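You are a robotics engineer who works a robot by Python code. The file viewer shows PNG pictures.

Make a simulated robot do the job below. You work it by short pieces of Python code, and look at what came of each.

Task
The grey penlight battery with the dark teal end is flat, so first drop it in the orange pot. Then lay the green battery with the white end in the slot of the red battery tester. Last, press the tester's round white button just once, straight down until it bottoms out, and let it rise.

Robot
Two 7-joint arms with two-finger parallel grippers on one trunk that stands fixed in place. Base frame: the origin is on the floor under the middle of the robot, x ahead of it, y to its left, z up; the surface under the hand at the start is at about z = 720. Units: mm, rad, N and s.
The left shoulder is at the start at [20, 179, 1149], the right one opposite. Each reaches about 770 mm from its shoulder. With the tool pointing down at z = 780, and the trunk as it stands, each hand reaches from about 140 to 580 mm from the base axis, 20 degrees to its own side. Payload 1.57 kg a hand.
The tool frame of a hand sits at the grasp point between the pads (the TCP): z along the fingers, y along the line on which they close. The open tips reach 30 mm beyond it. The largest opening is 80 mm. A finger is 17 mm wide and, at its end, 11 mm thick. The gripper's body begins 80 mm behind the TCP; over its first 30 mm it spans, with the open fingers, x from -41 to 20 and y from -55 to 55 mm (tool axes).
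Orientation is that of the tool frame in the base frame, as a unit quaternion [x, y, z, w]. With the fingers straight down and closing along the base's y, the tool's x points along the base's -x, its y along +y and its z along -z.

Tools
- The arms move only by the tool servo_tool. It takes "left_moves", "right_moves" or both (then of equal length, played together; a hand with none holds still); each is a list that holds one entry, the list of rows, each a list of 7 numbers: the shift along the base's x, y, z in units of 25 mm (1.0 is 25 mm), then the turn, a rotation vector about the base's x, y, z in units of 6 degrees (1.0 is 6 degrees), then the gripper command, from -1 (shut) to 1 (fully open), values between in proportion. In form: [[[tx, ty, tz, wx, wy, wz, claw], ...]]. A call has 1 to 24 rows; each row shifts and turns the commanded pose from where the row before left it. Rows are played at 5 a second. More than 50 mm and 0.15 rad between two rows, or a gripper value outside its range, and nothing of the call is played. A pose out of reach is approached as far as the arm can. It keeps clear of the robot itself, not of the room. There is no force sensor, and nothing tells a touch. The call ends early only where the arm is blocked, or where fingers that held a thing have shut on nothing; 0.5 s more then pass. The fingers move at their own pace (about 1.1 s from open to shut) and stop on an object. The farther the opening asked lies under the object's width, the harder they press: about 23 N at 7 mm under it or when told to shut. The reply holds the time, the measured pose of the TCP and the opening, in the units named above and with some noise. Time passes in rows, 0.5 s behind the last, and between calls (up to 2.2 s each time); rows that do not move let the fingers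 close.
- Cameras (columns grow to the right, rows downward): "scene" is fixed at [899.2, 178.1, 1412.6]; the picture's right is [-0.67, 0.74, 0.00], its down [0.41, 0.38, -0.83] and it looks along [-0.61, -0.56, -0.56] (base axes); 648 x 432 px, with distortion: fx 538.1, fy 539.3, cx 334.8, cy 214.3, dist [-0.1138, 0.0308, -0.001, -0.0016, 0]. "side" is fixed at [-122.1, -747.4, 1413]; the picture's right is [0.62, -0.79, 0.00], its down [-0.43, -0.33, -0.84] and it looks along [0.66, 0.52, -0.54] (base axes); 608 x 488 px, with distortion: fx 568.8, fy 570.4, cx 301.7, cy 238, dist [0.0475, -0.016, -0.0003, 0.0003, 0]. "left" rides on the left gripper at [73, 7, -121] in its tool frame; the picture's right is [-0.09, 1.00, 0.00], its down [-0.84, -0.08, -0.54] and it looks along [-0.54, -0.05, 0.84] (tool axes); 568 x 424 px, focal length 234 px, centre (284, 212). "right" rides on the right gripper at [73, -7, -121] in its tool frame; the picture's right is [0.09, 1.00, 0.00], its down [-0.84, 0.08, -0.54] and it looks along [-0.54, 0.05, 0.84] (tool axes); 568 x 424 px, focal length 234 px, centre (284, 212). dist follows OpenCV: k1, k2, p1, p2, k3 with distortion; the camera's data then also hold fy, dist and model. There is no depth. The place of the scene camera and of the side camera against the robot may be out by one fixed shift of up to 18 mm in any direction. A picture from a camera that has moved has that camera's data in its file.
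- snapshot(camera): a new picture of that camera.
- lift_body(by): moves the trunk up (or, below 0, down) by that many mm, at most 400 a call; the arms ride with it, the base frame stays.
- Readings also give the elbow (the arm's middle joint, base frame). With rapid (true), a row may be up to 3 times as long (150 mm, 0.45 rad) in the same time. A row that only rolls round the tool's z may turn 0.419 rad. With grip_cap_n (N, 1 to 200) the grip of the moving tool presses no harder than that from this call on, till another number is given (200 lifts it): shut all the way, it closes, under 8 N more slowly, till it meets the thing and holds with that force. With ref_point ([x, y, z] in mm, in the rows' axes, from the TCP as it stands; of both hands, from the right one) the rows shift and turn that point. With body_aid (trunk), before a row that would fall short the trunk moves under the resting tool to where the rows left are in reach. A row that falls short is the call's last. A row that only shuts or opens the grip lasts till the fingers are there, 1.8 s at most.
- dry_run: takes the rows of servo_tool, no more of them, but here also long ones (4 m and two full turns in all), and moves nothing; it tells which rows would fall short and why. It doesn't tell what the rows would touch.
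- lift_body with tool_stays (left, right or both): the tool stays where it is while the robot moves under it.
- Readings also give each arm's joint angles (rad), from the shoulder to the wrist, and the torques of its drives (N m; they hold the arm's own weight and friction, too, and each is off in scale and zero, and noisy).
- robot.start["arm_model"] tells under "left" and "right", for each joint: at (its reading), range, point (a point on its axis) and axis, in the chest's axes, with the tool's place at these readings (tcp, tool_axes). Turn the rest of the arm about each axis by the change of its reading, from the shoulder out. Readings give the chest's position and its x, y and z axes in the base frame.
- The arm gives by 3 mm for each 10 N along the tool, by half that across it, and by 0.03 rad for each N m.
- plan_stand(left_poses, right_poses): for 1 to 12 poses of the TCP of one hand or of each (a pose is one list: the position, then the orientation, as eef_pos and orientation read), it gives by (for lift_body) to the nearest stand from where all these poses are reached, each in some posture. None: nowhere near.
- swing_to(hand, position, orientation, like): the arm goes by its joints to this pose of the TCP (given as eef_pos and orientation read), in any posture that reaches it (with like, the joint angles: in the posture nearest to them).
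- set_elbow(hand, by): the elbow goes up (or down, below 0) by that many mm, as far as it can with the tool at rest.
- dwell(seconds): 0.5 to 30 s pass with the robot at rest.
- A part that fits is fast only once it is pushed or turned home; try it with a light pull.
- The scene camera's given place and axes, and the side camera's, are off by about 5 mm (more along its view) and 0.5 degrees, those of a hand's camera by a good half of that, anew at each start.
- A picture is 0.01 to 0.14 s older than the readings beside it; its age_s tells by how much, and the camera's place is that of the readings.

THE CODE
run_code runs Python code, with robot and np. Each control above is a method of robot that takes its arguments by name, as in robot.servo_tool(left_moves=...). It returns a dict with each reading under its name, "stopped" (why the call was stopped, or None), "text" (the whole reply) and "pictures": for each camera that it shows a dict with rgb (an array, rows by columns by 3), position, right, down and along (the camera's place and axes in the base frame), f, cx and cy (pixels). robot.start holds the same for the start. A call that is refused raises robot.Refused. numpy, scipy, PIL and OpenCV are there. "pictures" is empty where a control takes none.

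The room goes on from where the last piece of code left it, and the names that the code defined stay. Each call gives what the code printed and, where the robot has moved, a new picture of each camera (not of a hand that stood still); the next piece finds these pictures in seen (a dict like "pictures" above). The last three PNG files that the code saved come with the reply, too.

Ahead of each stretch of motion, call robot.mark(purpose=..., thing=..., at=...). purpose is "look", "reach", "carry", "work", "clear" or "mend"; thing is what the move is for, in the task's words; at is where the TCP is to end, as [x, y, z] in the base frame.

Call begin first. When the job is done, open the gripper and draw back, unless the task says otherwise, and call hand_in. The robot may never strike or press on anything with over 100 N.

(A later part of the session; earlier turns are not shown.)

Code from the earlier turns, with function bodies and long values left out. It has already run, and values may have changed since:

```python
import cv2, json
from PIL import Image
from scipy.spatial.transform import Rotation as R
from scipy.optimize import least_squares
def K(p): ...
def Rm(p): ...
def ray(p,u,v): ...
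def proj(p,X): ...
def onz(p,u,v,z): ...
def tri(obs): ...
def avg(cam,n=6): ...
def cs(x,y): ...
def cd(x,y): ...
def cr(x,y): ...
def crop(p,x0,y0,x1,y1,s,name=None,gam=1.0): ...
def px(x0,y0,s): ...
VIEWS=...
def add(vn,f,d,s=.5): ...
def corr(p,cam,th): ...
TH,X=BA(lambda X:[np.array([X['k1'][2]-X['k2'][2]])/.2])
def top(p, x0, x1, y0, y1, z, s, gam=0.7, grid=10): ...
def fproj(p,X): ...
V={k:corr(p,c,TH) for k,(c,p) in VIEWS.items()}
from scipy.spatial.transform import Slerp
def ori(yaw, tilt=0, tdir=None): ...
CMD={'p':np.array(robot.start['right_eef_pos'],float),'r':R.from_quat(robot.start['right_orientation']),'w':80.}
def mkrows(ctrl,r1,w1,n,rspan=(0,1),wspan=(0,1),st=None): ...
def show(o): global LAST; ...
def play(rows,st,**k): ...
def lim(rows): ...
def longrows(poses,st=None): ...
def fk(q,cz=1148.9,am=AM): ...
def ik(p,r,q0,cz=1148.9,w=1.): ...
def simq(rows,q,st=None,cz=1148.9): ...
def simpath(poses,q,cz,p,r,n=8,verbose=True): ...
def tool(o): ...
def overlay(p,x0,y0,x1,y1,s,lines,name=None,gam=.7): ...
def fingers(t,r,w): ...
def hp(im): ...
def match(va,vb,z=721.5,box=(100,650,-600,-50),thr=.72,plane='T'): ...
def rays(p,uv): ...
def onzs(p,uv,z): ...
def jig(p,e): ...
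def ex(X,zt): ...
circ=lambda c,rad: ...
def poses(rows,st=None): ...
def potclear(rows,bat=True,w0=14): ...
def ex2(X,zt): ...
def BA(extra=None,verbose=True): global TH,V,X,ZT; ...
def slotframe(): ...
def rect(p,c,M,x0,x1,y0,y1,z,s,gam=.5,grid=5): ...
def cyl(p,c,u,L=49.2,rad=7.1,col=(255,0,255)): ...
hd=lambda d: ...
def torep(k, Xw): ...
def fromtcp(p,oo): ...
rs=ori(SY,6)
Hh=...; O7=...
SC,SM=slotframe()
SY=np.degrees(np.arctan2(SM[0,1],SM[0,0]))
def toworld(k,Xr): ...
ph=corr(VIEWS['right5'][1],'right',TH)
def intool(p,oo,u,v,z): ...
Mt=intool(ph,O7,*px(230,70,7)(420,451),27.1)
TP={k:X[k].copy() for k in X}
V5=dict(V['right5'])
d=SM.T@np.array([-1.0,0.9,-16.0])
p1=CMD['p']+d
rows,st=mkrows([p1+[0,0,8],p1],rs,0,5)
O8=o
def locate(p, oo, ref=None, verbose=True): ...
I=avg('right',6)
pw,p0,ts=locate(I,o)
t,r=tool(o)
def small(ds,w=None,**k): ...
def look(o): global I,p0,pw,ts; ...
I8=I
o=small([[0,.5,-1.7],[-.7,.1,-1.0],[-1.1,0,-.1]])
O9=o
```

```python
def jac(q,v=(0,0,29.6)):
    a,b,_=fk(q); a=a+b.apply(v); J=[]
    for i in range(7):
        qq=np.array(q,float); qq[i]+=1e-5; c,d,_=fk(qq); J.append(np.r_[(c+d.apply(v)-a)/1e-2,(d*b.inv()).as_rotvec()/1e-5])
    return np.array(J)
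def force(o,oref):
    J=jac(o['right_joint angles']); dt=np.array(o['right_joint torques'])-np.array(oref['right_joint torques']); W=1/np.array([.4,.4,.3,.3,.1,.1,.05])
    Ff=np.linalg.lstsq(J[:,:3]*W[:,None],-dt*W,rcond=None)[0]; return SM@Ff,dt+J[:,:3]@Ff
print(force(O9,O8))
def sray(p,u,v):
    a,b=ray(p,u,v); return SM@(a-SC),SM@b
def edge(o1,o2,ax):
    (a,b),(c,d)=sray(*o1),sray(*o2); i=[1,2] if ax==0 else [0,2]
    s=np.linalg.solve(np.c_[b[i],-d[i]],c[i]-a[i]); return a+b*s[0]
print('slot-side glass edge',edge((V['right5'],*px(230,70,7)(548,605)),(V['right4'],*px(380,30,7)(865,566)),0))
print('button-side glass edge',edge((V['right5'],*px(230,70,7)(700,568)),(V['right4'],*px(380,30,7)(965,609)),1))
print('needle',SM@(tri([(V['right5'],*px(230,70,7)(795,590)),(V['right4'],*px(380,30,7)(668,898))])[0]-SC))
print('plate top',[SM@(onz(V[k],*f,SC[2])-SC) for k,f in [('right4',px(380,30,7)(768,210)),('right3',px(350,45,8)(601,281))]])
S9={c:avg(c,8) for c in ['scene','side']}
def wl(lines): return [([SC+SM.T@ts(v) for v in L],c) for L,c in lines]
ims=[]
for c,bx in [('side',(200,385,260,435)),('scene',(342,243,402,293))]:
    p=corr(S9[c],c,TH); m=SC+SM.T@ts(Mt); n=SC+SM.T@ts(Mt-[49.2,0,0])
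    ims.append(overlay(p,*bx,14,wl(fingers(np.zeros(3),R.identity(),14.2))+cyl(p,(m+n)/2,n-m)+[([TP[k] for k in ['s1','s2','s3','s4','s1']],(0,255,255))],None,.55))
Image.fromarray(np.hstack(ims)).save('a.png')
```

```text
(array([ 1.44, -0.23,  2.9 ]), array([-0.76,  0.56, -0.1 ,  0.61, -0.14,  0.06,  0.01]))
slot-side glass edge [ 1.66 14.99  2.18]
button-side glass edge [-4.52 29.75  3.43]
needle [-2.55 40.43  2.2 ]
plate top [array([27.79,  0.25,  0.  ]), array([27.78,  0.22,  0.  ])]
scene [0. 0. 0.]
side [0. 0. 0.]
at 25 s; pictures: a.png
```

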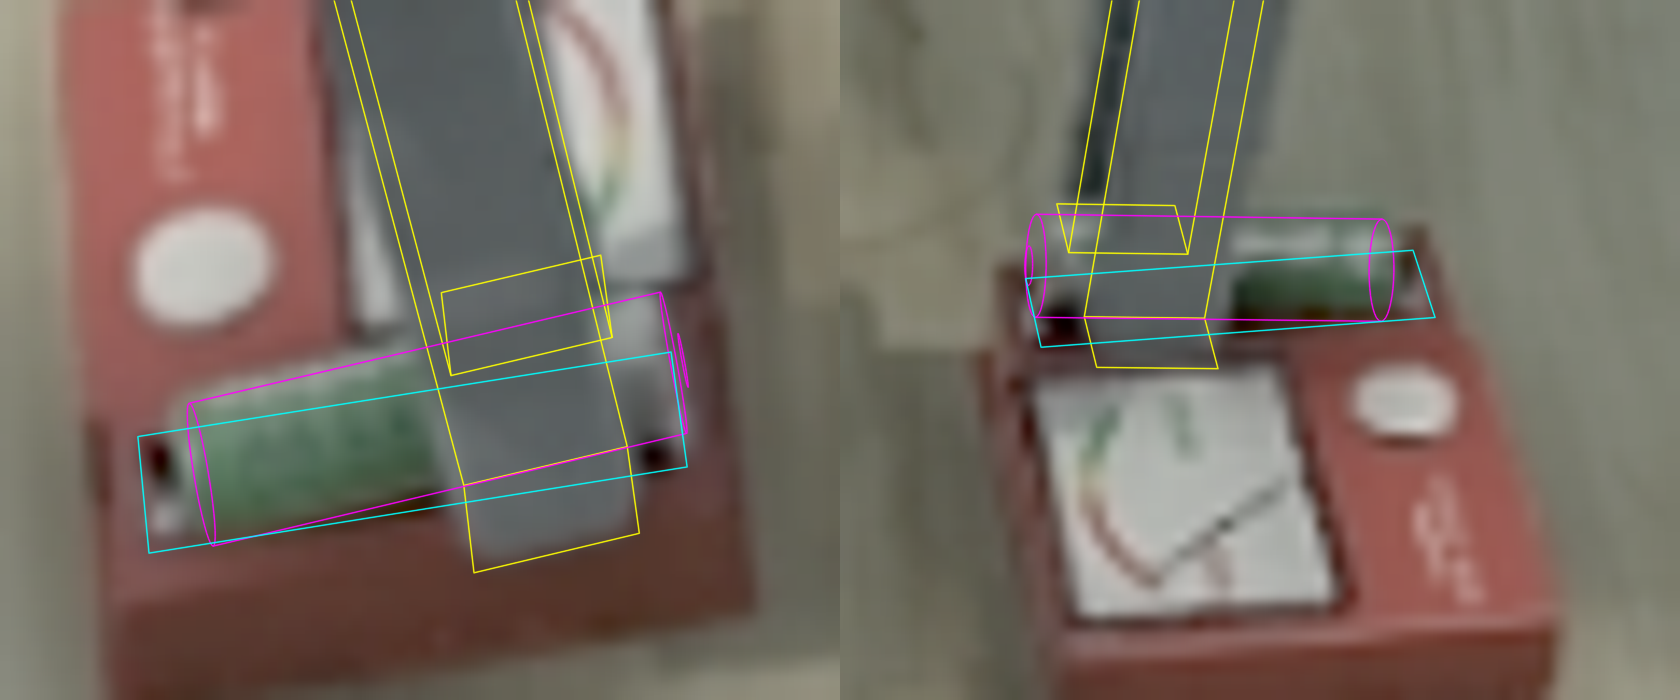

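```python
I9=I
o=small([[-.2,0,1.2],[-.3,0,.5]]); O10=o
look(o); print(force(o,O8))
Image.fromarray(np.hstack([np.array(crop(p,270,112,312,150,16,None,.55)) for p in (I9,I)])).save('c.png')
```

```text
stopped None t 25.3 pos [257.3, -338.3, 773.4] cmd [ 256.38 -338.65  772.25] rot err deg [-0.1  -0.32  0.28] w 12.9
 q [0.492, 1.499, -1.131, 2.173, 0.997, -1.091, 1.534] tau [4.59, 6.41, 4.3, 1.96, -0.1, -0.14, 0.2] elbow [50.1, -468.4, 1115.9] chest [0.1, 0.1, 1150.7]
right [0. 0. 0.]
jig [-0.66 -2.21 -0.72 -0.06  0.06 -0.19] cost 86.98991445741858
minus [-22.27  -0.57   2.95]
nub [27.64 -0.35  8.4 ]
corner [4.93 6.94 3.44]
tipmid [12.42 -0.03  4.23]
side [0. 0. 0.]
scene [0. 0. 0.]
(array([0.4 , 0.45, 0.34]), array([-0.22, -0.11,  0.11,  0.1 , -0.03, -0.02,  0.  ]))
at 25 s; pictures: scene, side, a.png, b.png, c.png
```

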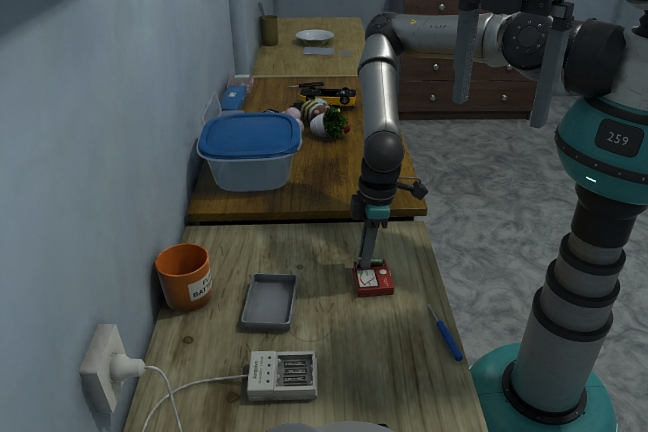

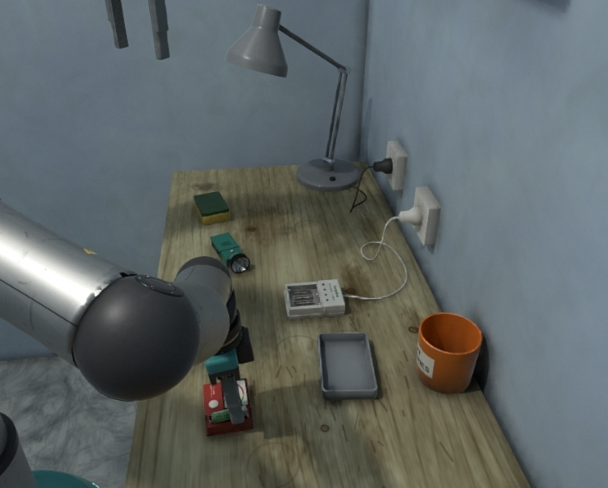

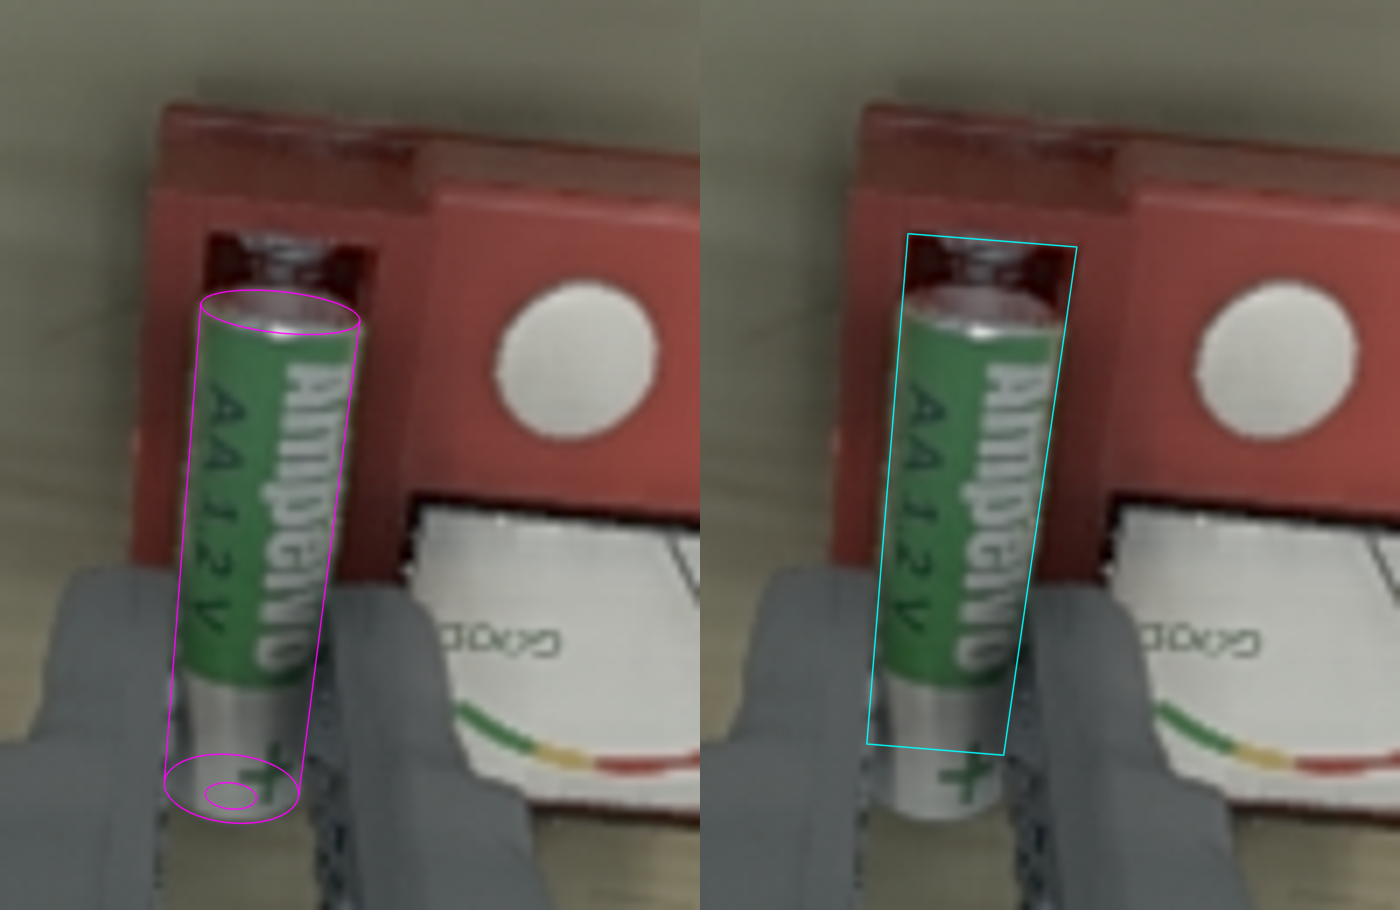

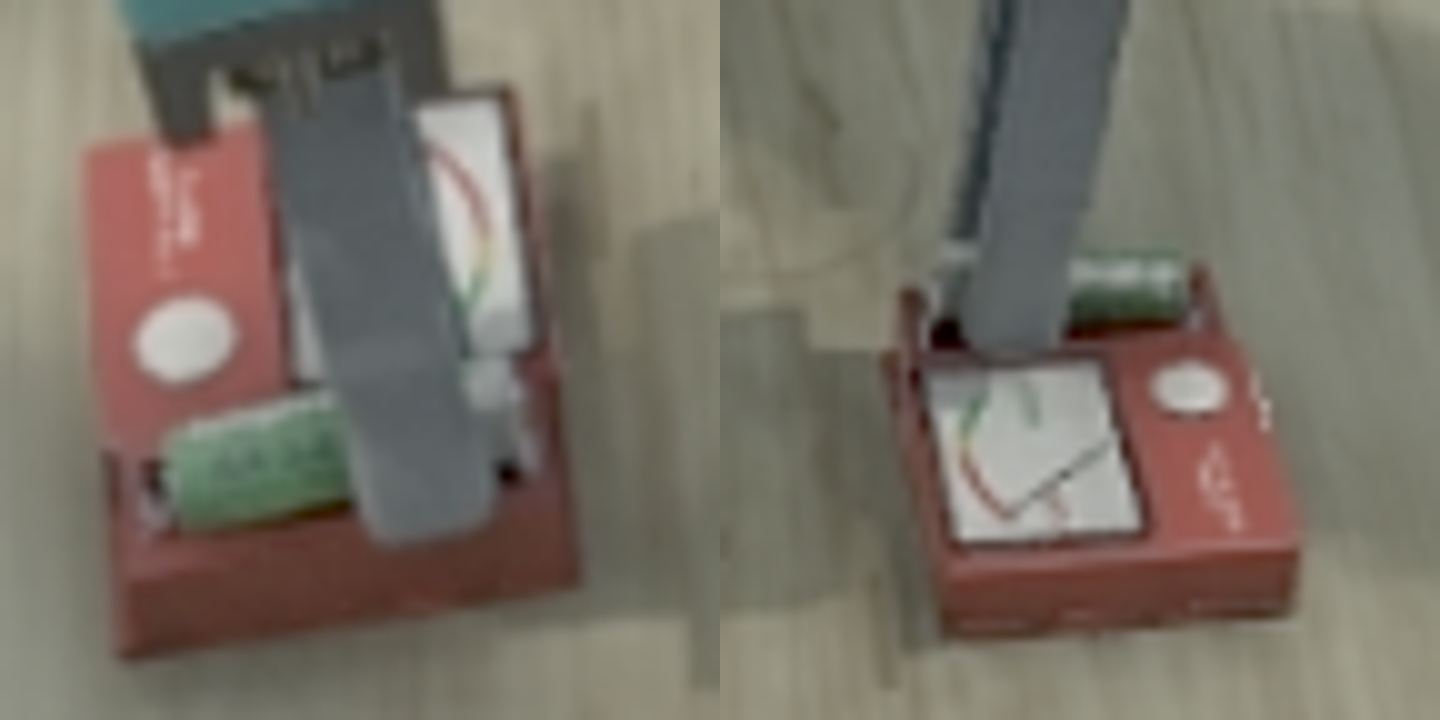

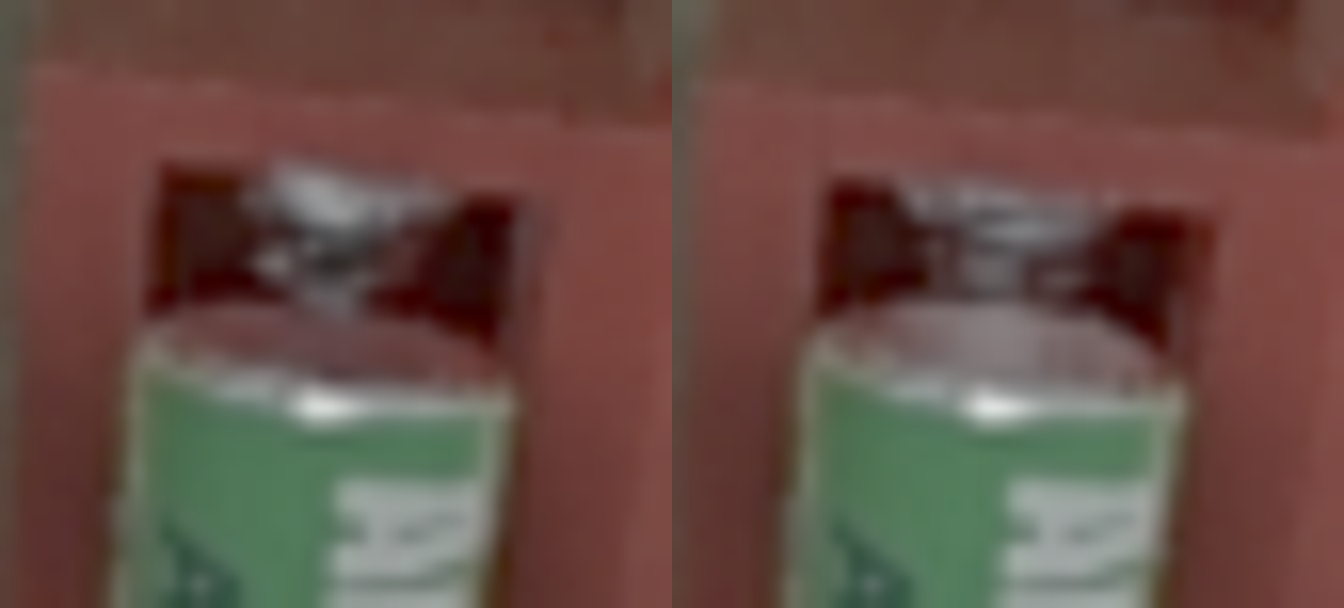

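```python
I10=I; S10=avg('side',8)
o=small([[-1.3,.1,.3]]); O11=o
look(o); print(force(o,O8))
S11=avg('side',8)
def shift(a,b,bx=(200,380,218,408)):
    f=lambda p:p['rgb'][bx[1]:bx[3],bx[0]:bx[2],1].astype(np.float32)
    return cv2.findTransformECC(f(a),f(b),np.eye(2,3,dtype=np.float32),cv2.MOTION_TRANSLATION,(3,100,1e-6),None,1)[1][:,2]*1.52
print('tester shift mm',shift(S9['side'],S10),shift(S10,S11))
Image.fromarray(np.hstack([np.array(crop(p,270,112,312,150,16,None,.55)) for p in (I10,I)])).save('c.png')
```

```text
side [0. 0. 0.]
stopped None t 25.8 pos [255.0, -337.5, 773.3] cmd [ 255.47 -337.72  772.55] rot err deg [-0.1  -0.32  0.28] w 12.9
 q [0.49, 1.499, -1.131, 2.176, 0.995, -1.093, 1.538] tau [4.63, 7.1, 4.17, 2.57, -0.06, -0.09, 0.23] elbow [50.1, -468.4, 1115.9] chest [0.1, 0.1, 1150.7]
right [0. 0. 0.]
jig [ 1.55 -2.79 -0.47 -0.04 -0.04  0.18] cost 96.7804978716154
minus [-22.44  -0.52   3.11]
nub [27.45  0.02  8.59]
corner [4.7  7.16 3.59]
tipmid [12.24  0.24  4.41]
side [0. 0. 0.]
scene [0. 0. 0.]
(array([ 1.05,  0.54, -1.29]), array([-0.35,  0.47, -0.18,  0.39, -0.09,  0.06,  0.03]))
side [0. 0. 0.]
tester shift mm [-1.39 -0.16] [-0.65 -0.06]
at 26 s; pictures: scene, side, a.png, b.png, c.png
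```

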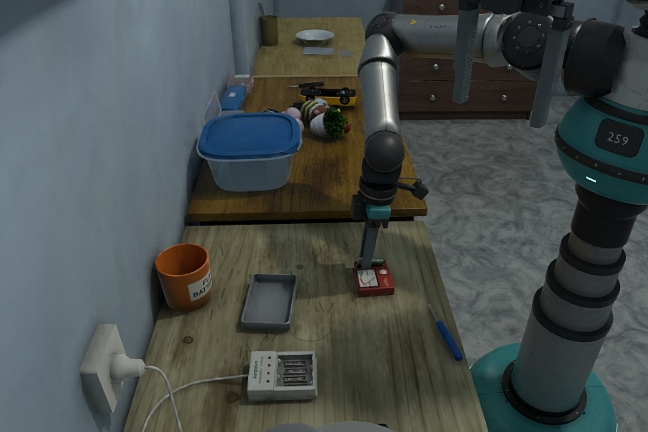

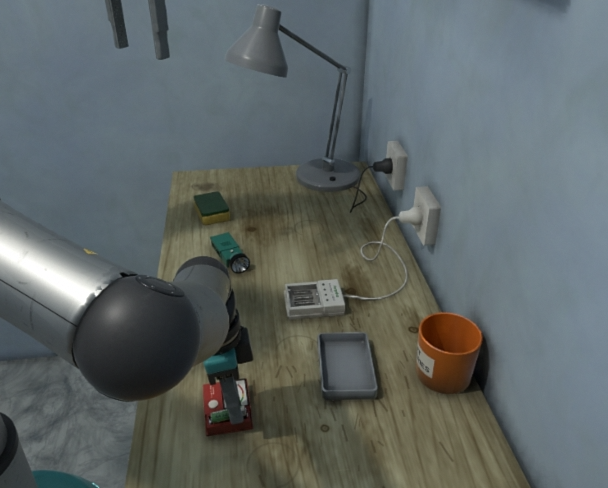

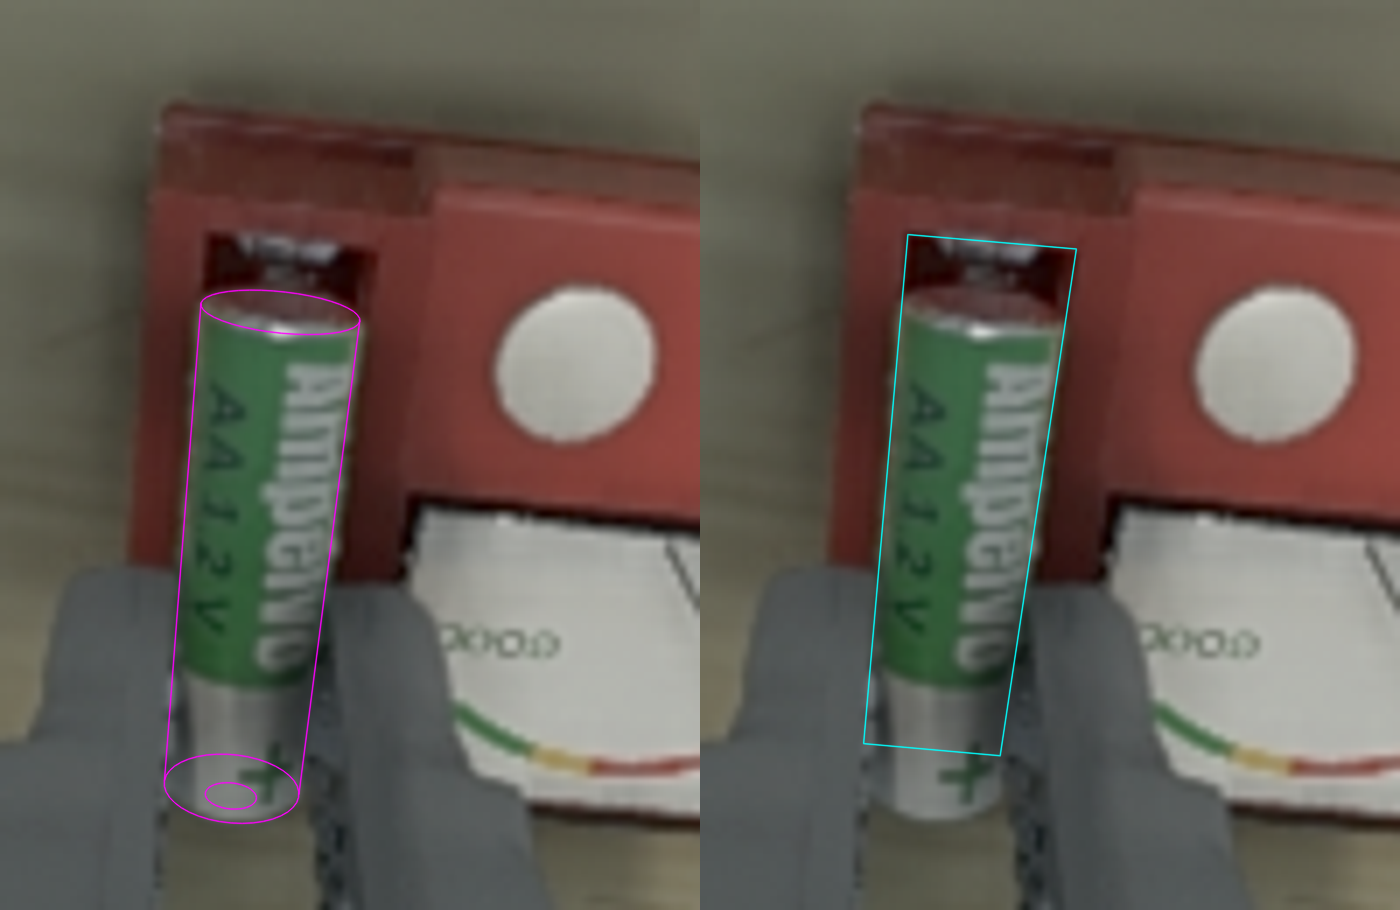

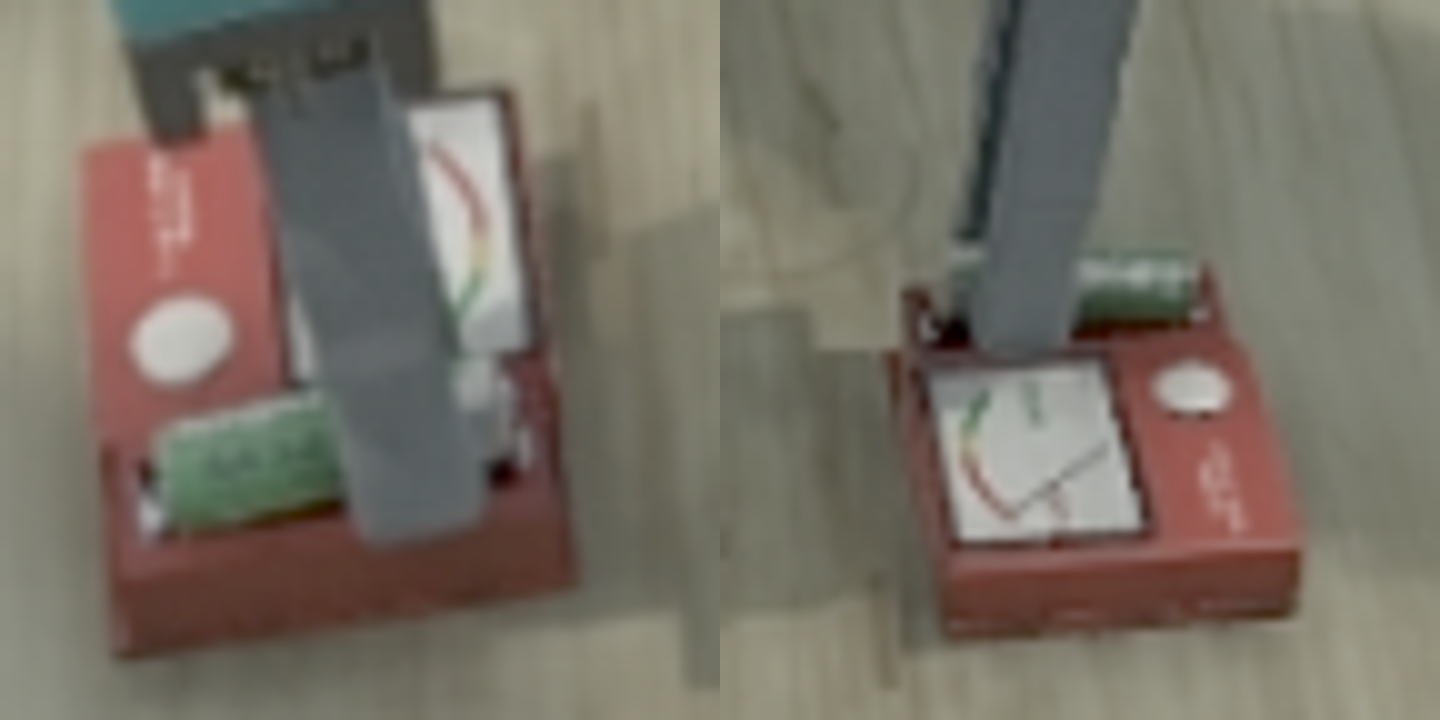

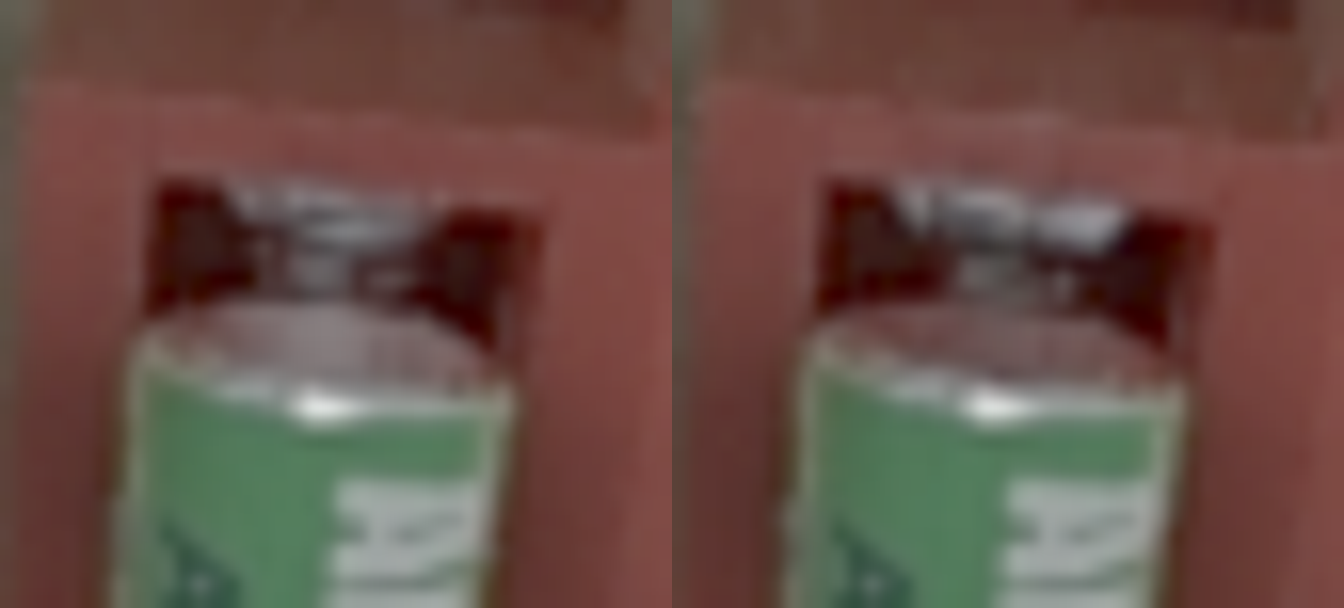

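```python
r2=ori(-41.3,-2)
Mc=CMD['p']+CMD['r'].apply(Mt); sl=Slerp([0,1],R.concatenate([CMD['r'],r2]))
seq=[]
for u,d in [(.15,[0,.05,1.2]),(.5,[-.6,.2,2.9]),(.85,[-1.5,.35,3.9]),(1,[-1.9,.4,4.1])]:
    seq.append((Mc+SM.T@np.array(d)-sl(u).apply(Mt),sl(u)))
rows=longrows(seq)
for w in rows: w[6]=-1
o=play(rows,{'p':seq[-1][0],'r':r2}); O12=o
look(o); print(force(o,O8)); S12=avg('side',8); print(shift(S11,S12))
```

```text
stopped None t 26.9 pos [256.4, -338.6, 773.0] cmd [ 257.08 -338.99  771.95] rot err deg [ 0.19 -0.11  0.08] w 12.9
 q [0.52, 1.478, -1.103, 2.061, 1.234, -1.112, 1.353] tau [6.42, 6.4, 4.9, 1.94, 0.08, -0.07, 0.18] elbow [57.4, -467.3, 1110.4] chest [0.1, 0.1, 1150.7]
right [0. 0. 0.]
jig [ 1.46 -4.77 -1.49 -0.16 -0.55  0.43] cost 118.98979694620537
minus [-24.02  -0.5    6.65]
nub [26.14 -0.12  4.7 ]
corner [2.92 7.11 3.16]
tipmid [10.47  0.17  2.81]
side [0. 0. 0.]
scene [0. 0. 0.]
(array([ 0.68, -0.07, -3.28]), array([ 0.7 , -0.34, -0.17, -0.41,  0.07, -0.04, -0.02]))
side [0. 0. 0.]
[-1.03  0.57]
at 27 s; pictures: scene, right, side, a.png, b.png
```

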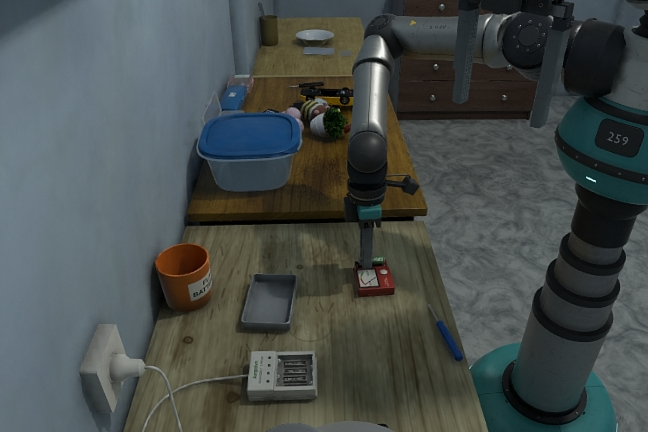

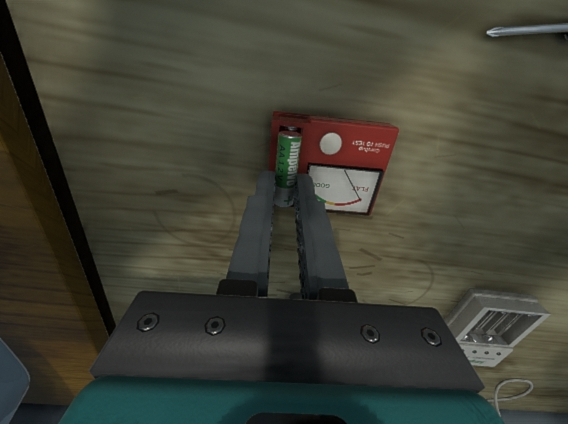

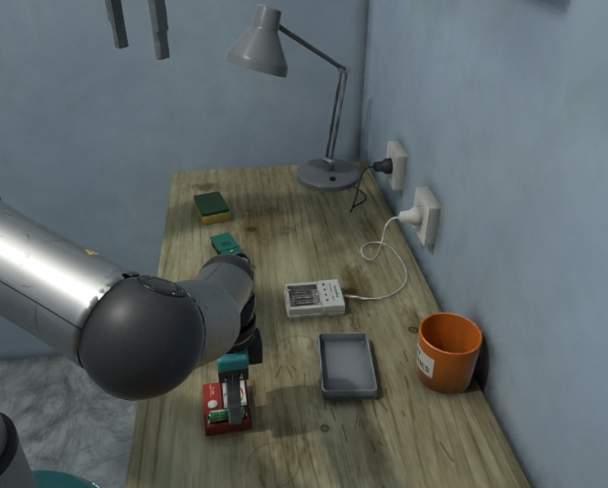

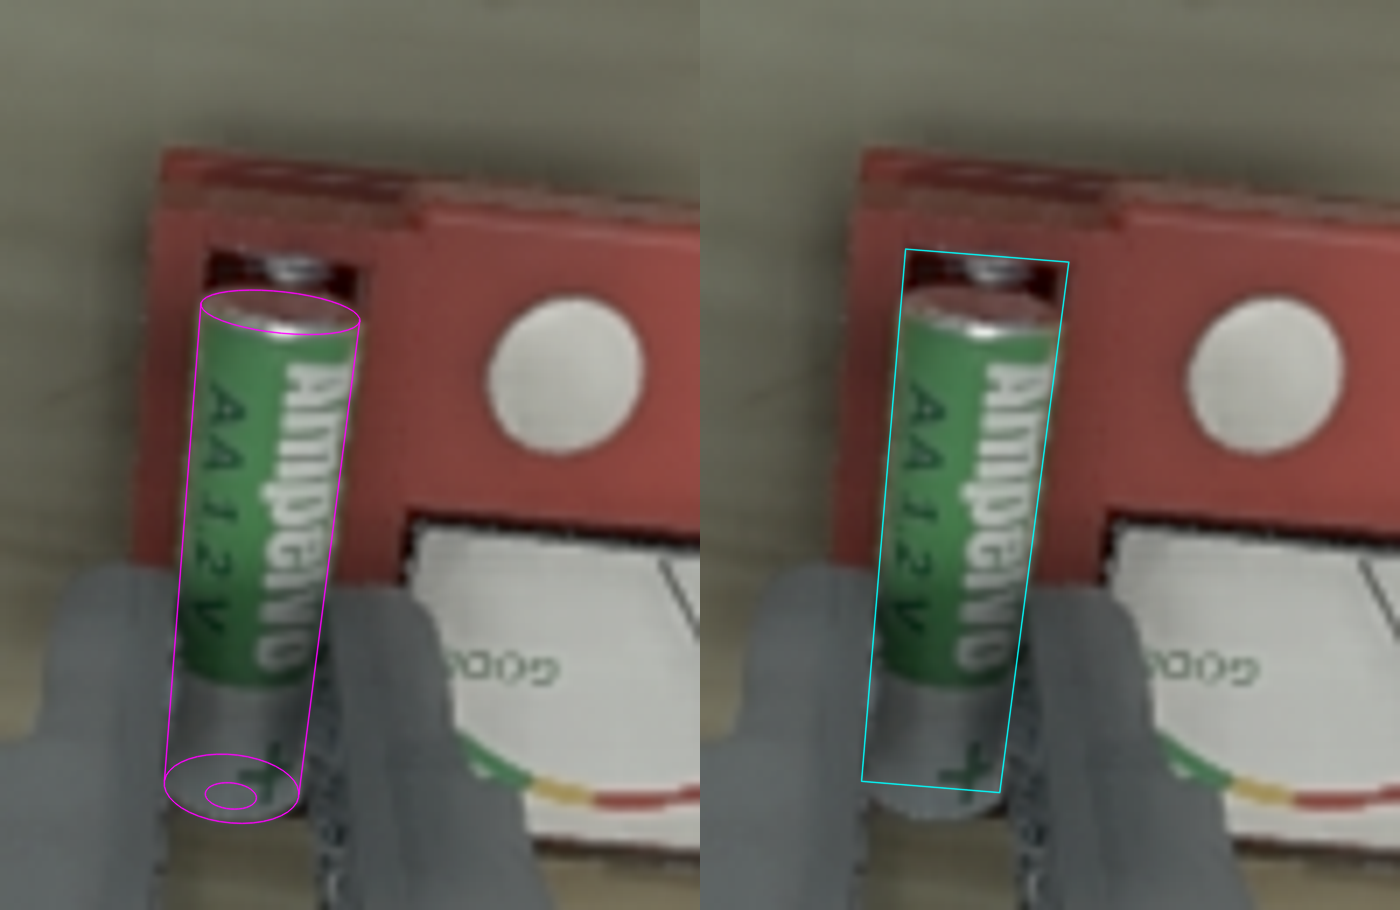

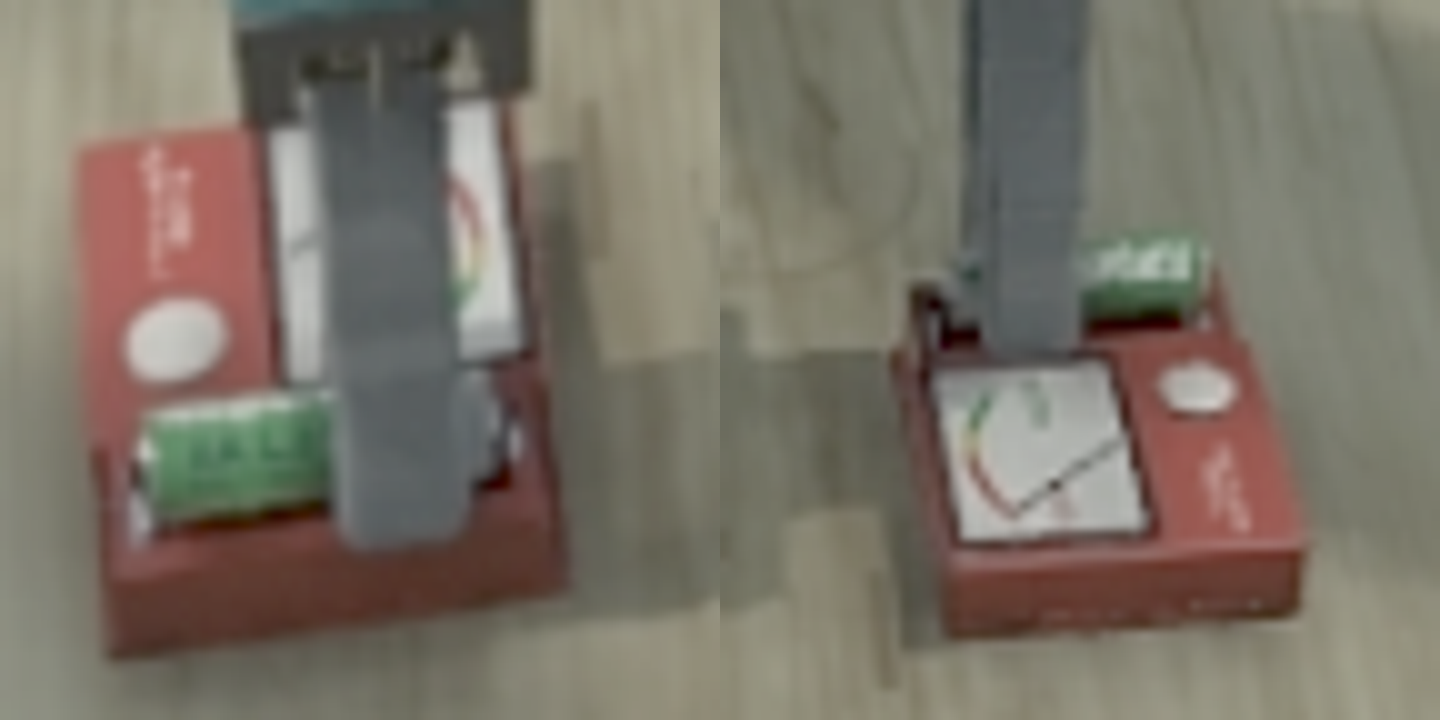

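```python
robot.mark(purpose='clear',thing='green battery in the slot of the tester',at=CMD['p'].tolist())
o=small([[0,0,.5],[0,0,0]],w=20.); O13=o
look(o); S13=avg('side',8); print(shift(S12,S13))
```

```text
stopped None t 27.6 pos [256.5, -338.5, 773.0] cmd [ 257.08 -338.99  772.45] rot err deg [ 0.19 -0.11  0.08] w 20.1
 q [0.522, 1.477, -1.103, 2.061, 1.234, -1.114, 1.353] tau [5.81, 6.99, 4.66, 1.94, -0.04, -0.07, 0.23] elbow [55.4, -466.3, 1112.4] chest [0.1, 0.1, 1150.7]
right [0. 0. 0.]
jig [ 1.88 -5.01 -0.87 -0.43 -0.43  0.38] cost 152.94666465659822
minus [-24.2   -0.6    7.11]
nub [25.95 -0.32  4.94]
corner [2.74 6.95 3.48]
tipmid [10.27 -0.01  3.12]
side [0. 0. 0.]
scene [0. 0. 0.]
side [0. 0. 0.]
[ 0.02 -0.18]
at 28 s; pictures: scene, right, side, a.png, b.png
```

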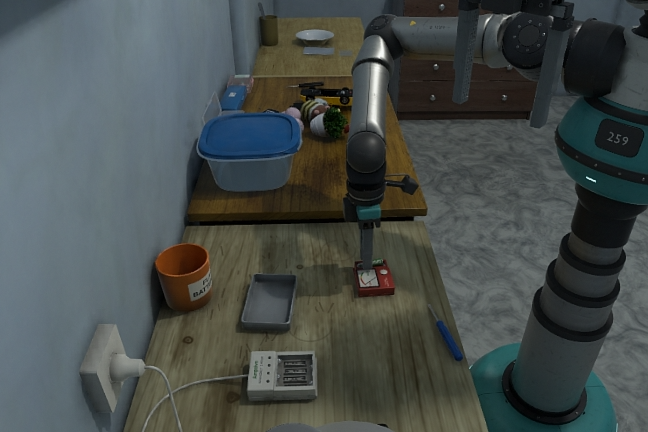

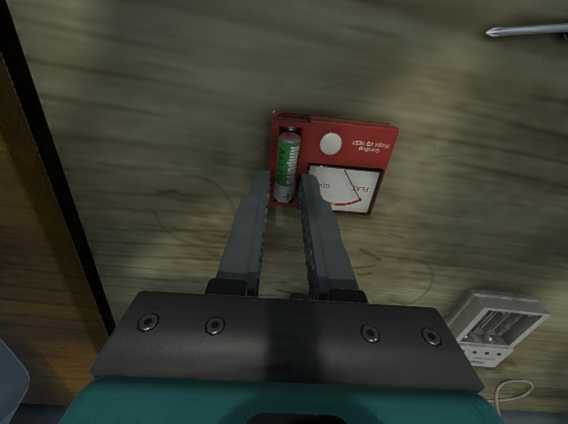

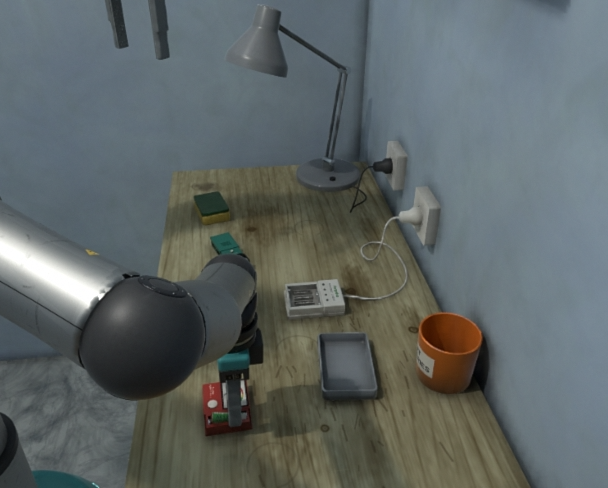

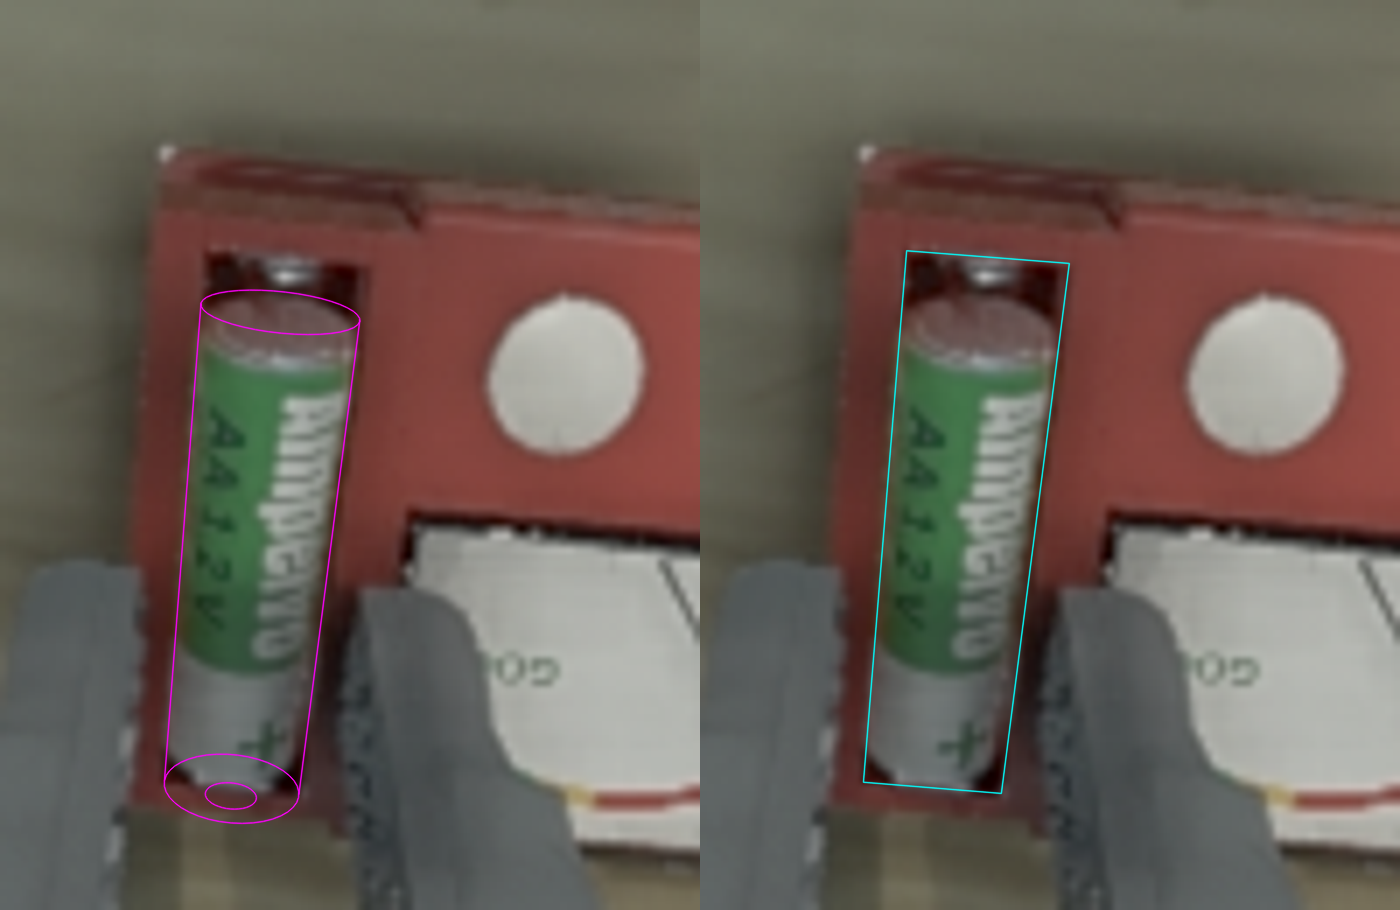

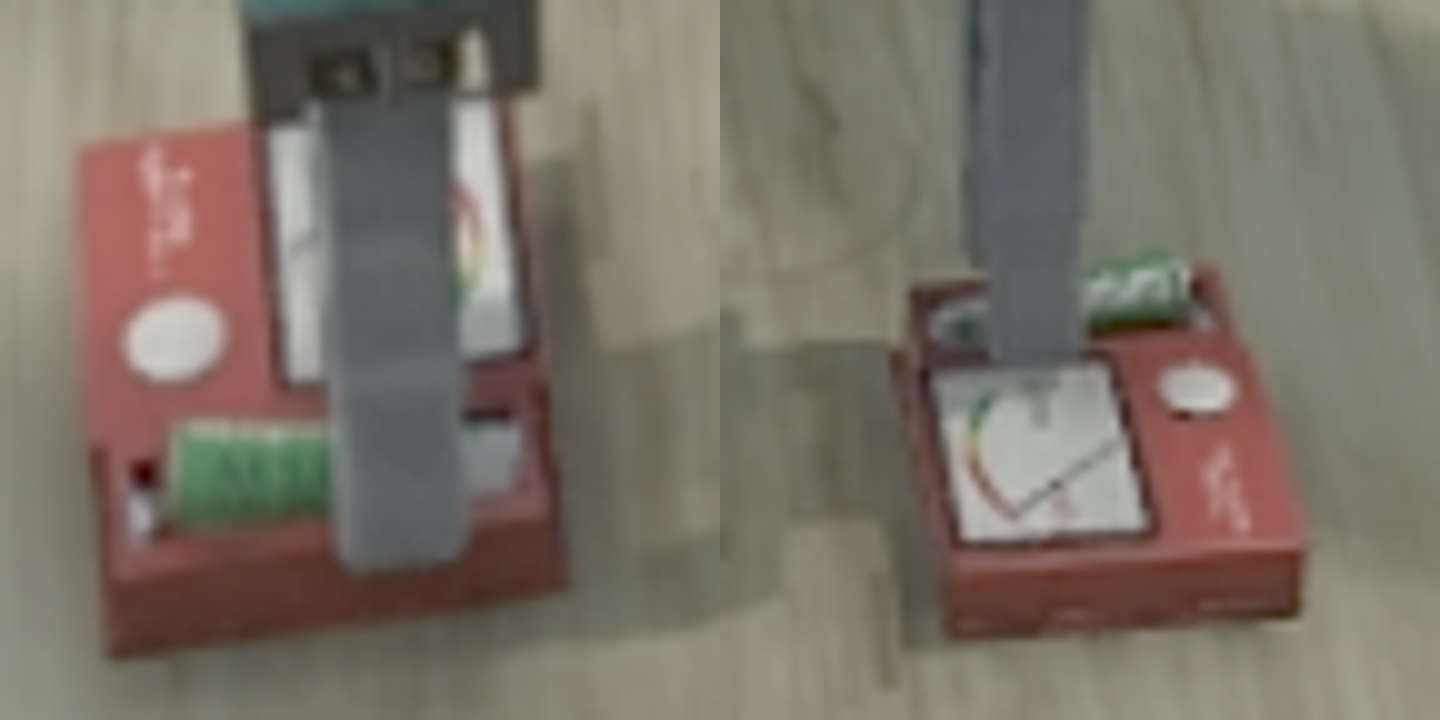

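```python
TIP=np.array([0,0,29.6]); r3=ori(-41.5,0)
tip0=ts(TIP); Tc=CMD['p']+CMD['r'].apply(TIP); sl=Slerp([0,1],R.concatenate([CMD['r'],r3]))
SM2=np.array([hd(-41.6),hd(48.4),[0,0,1]])
tcp_of=lambda q,r:Tc+SM2.T@(np.array(q)-tip0)-r.apply(TIP)
way=[((10,0,7.5),.1,20),((7,0,13),.35,20),((-1,0,16),.65,0),((-9,0,16.5),.9,0),((-13.3,0,15),1,0),((-14,0,13),1,0)]
seq=[(tcp_of(q,sl(u)),sl(u)) for q,u,w in way]
way2=[(-14,0,10.5),(-14.3,0,8),(-14.7,0,5.5),(-15.1,0,3),(-15.4,0,1),(-15.5,0,-.6),(-15.5,0,-1.6)]
seq+=[(tcp_of(q,r3),r3) for q in way2]
rows=longrows(seq)
for w,g in zip(rows,[x[2] for x in way]+[0]*7): w[6]=g/40-1
robot.mark(purpose='work',thing='green battery: press it home in the slot of the tester',at=seq[-1][0].tolist())
o=play(rows,{'p':seq[-1][0],'r':r3,'w':0.}); O14=o
look(o); print(force(o,O13)); S14=avg('side',8)
```

```text
stopped None t 30.5 pos [236.6, -321.8, 770.3] cmd [ 237.04 -321.19  767.76] rot err deg [-0.16 -0.43  0.28] w 0.0
 q [0.478, 1.494, -1.129, 2.182, 1.096, -1.096, 1.506] tau [4.34, 5.57, 3.67, 1.17, -0.08, 0.05, 0.15] elbow [56.3, -468.1, 1114.8] chest [-0.1, 0.3, 1150.8]
right [0. 0. 0.]
jig [ 2.03 -2.78 -0.8  -0.07 -0.03  0.68] cost 122.98921684007915
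minus [-49.31  -0.46   3.13]
nub [ 0.89 -0.16  3.48]
corner [-22.22   7.08   0.79]
tipmid [-14.68   0.12   0.87]
side [0. 0. 0.]
scene [0. 0. 0.]
(array([-0.35, -0.68,  7.27]), array([-0.18, -0.33,  0.27, -0.11,  0.02, -0.04, -0.08]))
side [0. 0. 0.]
at 31 s; pictures: scene, right, side, a.png, b.png
```

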